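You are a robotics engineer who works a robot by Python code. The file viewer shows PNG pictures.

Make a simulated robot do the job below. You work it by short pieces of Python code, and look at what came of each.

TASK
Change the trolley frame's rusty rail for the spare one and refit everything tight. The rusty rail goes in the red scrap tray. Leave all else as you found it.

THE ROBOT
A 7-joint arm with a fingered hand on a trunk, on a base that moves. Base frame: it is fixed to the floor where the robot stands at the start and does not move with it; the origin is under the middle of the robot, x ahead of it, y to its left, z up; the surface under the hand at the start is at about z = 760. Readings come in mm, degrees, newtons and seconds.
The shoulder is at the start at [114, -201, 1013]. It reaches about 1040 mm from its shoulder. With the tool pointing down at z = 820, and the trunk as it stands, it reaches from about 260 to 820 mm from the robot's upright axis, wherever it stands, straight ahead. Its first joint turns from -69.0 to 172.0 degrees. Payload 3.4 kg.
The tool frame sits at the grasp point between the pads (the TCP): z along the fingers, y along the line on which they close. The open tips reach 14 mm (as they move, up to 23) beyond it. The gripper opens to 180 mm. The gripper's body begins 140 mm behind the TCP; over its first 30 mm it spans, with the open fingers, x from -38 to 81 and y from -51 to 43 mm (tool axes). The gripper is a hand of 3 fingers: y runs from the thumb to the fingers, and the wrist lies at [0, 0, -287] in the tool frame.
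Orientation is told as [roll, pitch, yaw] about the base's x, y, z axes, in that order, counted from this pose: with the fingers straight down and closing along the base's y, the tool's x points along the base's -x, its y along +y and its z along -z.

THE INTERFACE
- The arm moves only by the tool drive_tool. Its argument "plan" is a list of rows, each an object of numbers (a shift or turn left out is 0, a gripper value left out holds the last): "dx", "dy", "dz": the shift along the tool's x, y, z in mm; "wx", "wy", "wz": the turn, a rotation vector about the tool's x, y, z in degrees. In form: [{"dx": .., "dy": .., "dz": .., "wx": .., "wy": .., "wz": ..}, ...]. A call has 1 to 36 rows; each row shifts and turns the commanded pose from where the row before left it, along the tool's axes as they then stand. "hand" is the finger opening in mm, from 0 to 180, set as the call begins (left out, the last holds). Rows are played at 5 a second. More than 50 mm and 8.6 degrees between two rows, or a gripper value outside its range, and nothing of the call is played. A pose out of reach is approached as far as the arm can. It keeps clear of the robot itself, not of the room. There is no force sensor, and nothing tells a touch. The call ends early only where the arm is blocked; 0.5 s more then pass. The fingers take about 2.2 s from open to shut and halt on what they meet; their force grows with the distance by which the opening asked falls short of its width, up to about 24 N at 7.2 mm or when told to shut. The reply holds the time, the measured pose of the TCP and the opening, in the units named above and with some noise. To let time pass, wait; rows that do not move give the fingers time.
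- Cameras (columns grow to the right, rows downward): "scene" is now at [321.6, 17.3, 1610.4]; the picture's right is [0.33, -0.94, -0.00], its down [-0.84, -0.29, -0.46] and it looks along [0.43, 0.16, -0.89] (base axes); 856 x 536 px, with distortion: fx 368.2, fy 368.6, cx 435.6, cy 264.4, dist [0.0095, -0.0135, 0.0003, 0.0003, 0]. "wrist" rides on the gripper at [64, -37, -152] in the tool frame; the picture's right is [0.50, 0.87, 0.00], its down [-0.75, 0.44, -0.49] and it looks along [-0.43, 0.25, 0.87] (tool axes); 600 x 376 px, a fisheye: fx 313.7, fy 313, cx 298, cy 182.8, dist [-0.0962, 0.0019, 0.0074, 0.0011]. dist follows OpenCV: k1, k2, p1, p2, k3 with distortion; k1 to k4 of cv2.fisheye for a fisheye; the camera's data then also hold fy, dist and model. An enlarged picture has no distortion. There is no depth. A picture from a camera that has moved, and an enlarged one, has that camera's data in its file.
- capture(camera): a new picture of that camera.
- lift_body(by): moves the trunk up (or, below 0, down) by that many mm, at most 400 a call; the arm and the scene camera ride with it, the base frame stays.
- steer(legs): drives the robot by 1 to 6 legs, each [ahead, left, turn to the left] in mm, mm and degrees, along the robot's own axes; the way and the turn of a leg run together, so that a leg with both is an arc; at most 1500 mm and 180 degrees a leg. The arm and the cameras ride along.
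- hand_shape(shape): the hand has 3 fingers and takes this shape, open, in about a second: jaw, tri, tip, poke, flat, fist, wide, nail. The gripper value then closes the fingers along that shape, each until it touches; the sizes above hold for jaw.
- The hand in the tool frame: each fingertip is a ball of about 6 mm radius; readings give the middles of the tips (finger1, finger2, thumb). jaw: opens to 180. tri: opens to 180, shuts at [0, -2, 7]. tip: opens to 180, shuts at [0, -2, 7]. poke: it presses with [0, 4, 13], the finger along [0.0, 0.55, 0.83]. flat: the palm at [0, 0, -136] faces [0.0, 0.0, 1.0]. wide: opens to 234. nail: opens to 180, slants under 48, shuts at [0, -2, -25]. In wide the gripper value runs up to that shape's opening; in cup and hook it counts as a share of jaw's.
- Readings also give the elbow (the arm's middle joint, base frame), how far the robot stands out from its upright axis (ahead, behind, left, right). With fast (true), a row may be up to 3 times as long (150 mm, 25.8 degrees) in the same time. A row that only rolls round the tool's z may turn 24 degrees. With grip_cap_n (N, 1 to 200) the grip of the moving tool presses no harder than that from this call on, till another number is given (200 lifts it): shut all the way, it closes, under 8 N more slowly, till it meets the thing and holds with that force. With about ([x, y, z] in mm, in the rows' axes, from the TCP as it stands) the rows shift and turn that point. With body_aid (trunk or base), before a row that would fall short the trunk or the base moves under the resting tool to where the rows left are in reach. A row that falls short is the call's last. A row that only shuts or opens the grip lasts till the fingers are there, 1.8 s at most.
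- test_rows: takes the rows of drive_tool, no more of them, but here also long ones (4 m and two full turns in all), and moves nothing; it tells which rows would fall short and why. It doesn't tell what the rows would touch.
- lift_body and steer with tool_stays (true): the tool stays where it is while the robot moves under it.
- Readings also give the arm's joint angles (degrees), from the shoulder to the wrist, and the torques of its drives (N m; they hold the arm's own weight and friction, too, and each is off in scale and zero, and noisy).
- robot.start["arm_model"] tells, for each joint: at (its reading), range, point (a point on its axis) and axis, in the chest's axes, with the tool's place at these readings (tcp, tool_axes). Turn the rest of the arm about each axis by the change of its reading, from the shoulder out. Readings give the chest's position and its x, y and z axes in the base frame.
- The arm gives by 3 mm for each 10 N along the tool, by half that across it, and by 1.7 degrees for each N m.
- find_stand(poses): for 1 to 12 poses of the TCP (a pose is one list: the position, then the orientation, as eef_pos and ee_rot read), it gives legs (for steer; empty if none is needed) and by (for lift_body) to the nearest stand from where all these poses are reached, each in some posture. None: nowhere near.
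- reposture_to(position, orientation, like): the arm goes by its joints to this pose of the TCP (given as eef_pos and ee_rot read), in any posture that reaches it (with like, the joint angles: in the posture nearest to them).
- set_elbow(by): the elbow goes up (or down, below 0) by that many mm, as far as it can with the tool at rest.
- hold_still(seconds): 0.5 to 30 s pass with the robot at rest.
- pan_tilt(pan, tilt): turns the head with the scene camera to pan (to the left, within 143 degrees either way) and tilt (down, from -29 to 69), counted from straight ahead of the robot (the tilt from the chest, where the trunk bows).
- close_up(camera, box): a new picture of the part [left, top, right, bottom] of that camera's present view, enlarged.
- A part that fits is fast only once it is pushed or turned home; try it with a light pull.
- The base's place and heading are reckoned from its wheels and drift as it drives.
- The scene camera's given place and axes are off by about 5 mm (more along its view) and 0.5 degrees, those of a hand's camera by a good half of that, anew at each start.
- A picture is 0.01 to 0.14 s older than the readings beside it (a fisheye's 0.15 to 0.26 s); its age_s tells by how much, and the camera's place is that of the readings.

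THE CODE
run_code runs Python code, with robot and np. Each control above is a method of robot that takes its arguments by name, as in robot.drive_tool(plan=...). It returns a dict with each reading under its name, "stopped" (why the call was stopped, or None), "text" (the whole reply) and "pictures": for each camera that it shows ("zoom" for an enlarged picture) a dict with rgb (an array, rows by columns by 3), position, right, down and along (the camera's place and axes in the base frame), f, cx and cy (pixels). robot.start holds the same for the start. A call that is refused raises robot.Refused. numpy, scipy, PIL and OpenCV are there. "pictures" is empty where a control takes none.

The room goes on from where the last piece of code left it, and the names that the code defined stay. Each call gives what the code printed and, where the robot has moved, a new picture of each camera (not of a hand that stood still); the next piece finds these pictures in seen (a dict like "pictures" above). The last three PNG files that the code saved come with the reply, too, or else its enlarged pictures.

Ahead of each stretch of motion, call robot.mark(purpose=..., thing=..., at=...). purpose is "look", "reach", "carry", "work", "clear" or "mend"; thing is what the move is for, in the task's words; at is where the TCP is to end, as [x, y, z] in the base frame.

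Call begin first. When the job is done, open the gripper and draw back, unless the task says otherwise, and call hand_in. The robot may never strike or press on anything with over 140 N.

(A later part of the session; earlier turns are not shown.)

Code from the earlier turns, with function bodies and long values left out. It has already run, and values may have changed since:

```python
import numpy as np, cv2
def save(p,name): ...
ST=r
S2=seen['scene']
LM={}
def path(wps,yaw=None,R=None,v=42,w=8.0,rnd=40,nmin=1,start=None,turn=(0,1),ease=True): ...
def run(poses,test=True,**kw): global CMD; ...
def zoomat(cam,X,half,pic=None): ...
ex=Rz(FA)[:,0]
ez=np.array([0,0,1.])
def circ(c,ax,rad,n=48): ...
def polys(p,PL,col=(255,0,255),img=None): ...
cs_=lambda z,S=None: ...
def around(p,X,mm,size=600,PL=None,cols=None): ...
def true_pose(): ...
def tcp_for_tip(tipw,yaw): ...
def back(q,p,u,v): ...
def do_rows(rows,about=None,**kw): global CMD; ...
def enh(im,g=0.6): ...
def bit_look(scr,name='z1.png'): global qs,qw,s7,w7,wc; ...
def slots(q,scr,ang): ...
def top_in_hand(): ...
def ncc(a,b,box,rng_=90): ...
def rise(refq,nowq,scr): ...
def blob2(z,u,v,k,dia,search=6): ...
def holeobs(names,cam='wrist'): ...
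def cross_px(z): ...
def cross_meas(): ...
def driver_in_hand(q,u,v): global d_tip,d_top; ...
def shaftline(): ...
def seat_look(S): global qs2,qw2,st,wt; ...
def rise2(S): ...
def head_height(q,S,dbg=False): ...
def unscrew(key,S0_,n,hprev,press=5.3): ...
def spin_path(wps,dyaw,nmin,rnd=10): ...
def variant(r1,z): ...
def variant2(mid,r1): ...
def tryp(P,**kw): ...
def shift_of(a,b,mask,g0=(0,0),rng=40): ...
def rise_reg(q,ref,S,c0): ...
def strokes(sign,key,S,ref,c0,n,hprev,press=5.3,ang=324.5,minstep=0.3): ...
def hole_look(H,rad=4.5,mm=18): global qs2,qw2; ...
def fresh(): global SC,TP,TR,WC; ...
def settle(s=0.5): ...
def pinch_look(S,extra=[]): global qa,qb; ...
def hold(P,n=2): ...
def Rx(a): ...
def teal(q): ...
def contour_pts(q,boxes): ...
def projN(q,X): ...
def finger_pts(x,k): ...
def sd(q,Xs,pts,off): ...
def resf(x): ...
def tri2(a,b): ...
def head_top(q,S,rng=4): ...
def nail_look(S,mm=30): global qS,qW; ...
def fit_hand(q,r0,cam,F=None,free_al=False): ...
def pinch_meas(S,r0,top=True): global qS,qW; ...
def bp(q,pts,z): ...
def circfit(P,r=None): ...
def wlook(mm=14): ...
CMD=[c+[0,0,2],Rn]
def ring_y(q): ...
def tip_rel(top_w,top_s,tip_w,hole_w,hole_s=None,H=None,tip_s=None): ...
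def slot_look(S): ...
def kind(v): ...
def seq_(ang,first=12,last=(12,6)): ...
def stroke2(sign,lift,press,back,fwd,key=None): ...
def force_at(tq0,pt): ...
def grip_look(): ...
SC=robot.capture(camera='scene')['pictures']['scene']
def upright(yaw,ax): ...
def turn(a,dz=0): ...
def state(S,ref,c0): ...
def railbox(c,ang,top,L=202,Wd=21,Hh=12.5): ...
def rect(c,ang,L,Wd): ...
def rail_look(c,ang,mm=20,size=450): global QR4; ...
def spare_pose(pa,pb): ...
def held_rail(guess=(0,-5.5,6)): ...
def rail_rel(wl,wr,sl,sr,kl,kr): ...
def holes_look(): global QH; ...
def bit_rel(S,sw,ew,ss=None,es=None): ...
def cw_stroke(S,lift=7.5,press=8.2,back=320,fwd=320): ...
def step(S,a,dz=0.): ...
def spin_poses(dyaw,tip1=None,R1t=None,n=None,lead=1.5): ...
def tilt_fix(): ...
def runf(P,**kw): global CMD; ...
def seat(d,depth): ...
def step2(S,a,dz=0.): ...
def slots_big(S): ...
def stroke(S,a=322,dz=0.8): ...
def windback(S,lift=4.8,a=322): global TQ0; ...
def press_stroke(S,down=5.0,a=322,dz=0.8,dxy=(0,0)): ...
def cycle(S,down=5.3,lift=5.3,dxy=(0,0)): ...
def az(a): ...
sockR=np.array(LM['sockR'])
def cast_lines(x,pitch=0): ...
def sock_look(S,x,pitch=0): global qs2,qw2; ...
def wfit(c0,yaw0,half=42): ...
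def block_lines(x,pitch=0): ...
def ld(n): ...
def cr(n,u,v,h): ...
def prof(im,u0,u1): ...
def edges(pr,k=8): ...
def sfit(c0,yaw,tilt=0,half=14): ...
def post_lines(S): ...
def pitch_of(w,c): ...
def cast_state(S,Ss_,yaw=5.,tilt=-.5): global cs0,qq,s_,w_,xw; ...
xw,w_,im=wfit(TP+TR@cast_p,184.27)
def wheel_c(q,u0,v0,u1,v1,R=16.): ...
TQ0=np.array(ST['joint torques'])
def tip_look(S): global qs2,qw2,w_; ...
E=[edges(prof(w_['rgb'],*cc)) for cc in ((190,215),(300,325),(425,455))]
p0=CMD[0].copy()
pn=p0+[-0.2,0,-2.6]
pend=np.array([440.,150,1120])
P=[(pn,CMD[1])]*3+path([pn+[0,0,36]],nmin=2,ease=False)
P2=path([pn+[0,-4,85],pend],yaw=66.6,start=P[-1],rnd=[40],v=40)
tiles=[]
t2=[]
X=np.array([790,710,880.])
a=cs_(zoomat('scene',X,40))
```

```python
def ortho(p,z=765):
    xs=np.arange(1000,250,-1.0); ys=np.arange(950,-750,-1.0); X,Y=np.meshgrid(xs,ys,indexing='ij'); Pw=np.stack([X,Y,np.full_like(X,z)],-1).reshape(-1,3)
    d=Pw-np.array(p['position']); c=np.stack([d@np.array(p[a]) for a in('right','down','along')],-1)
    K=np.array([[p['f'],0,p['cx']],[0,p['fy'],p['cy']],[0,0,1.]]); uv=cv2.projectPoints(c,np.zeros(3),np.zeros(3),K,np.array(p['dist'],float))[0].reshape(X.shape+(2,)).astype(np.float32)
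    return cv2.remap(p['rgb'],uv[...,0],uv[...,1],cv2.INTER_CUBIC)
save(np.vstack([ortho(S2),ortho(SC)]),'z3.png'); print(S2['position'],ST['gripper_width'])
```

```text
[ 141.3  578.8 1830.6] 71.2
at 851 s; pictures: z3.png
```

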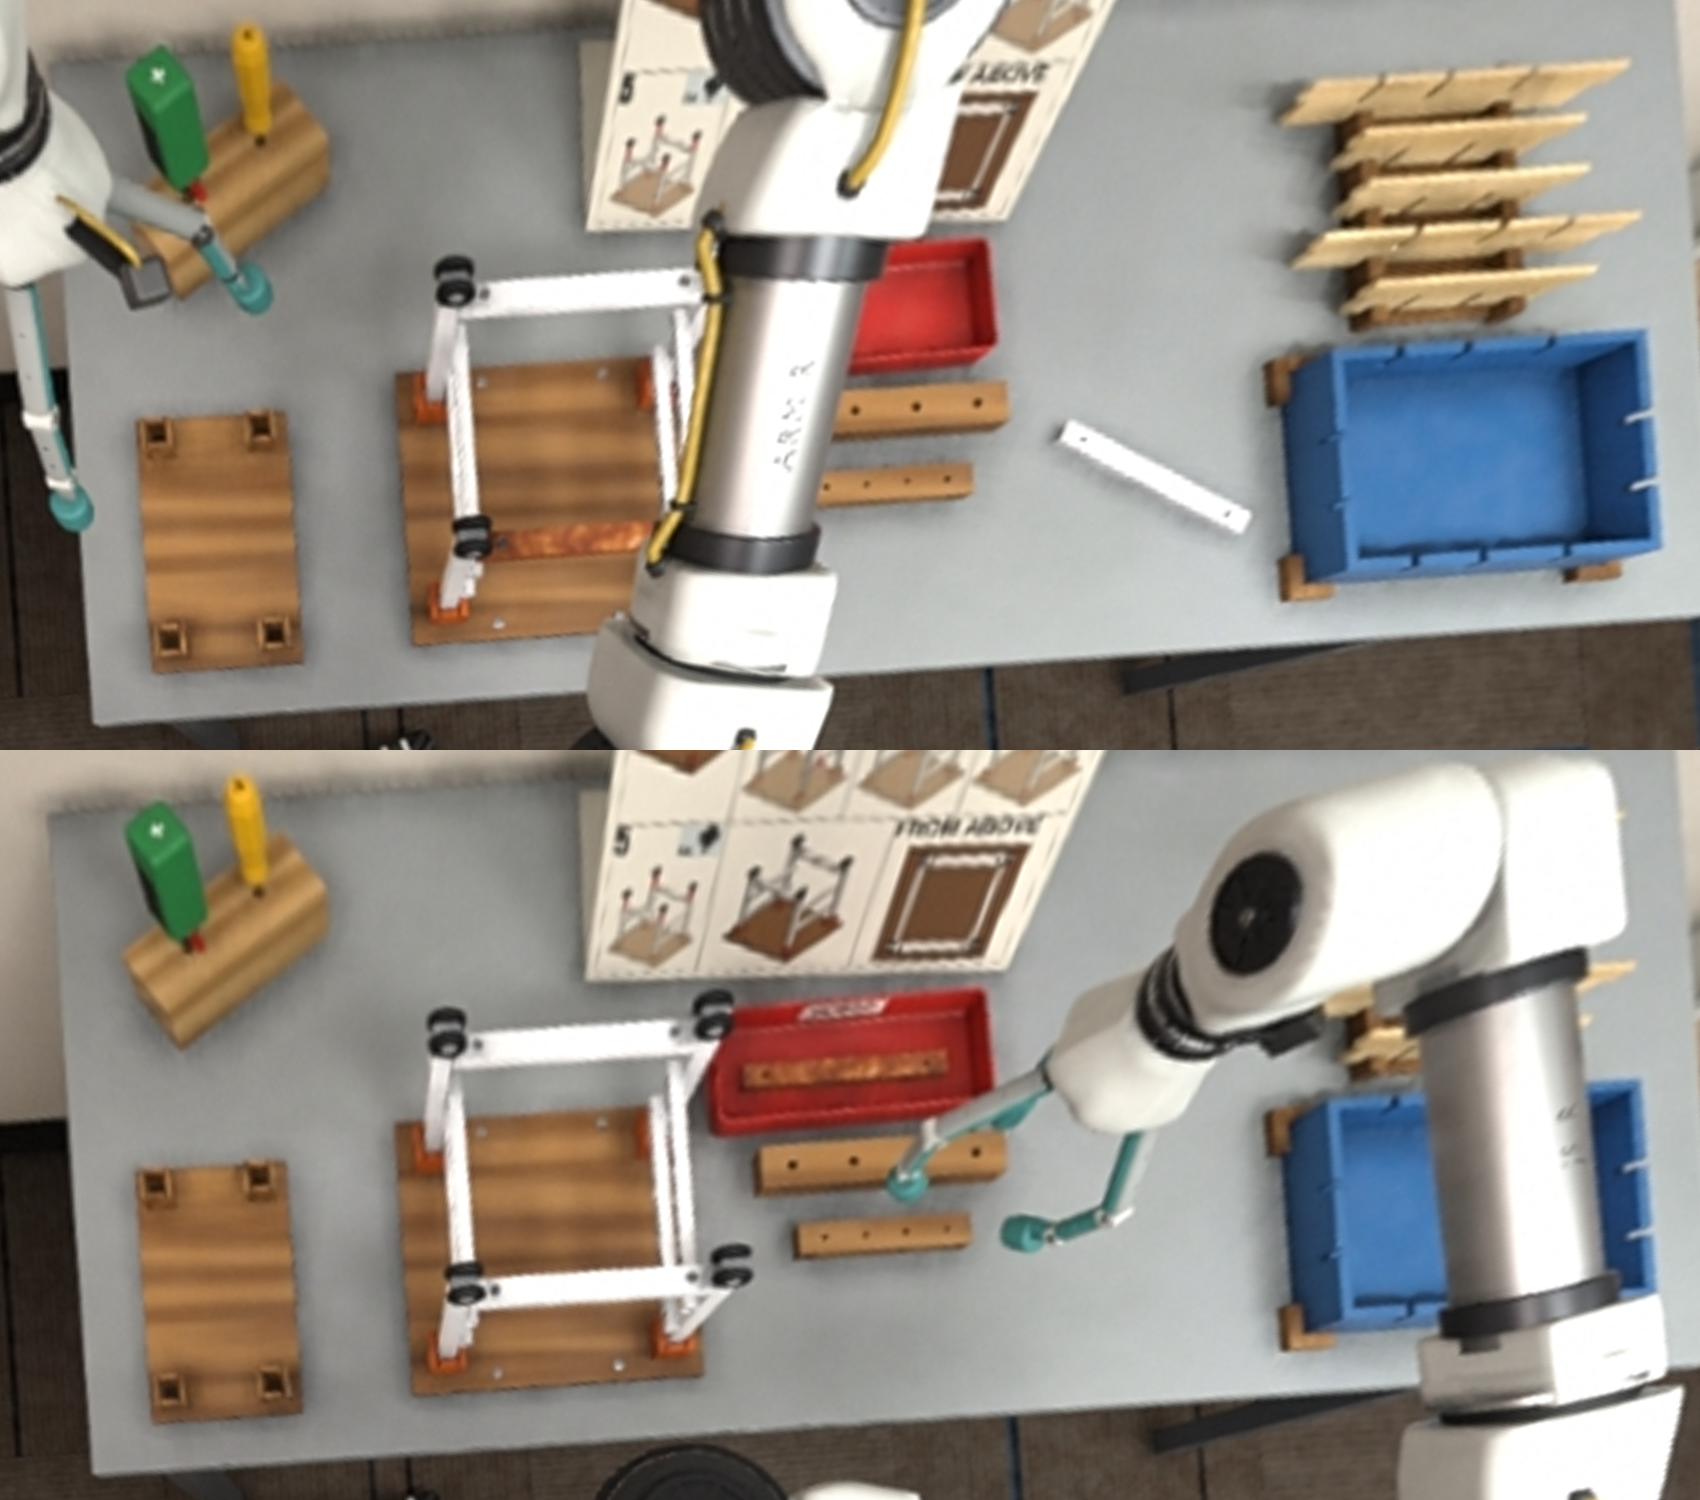

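Request:
hand_in()

```text
Handed in.
```

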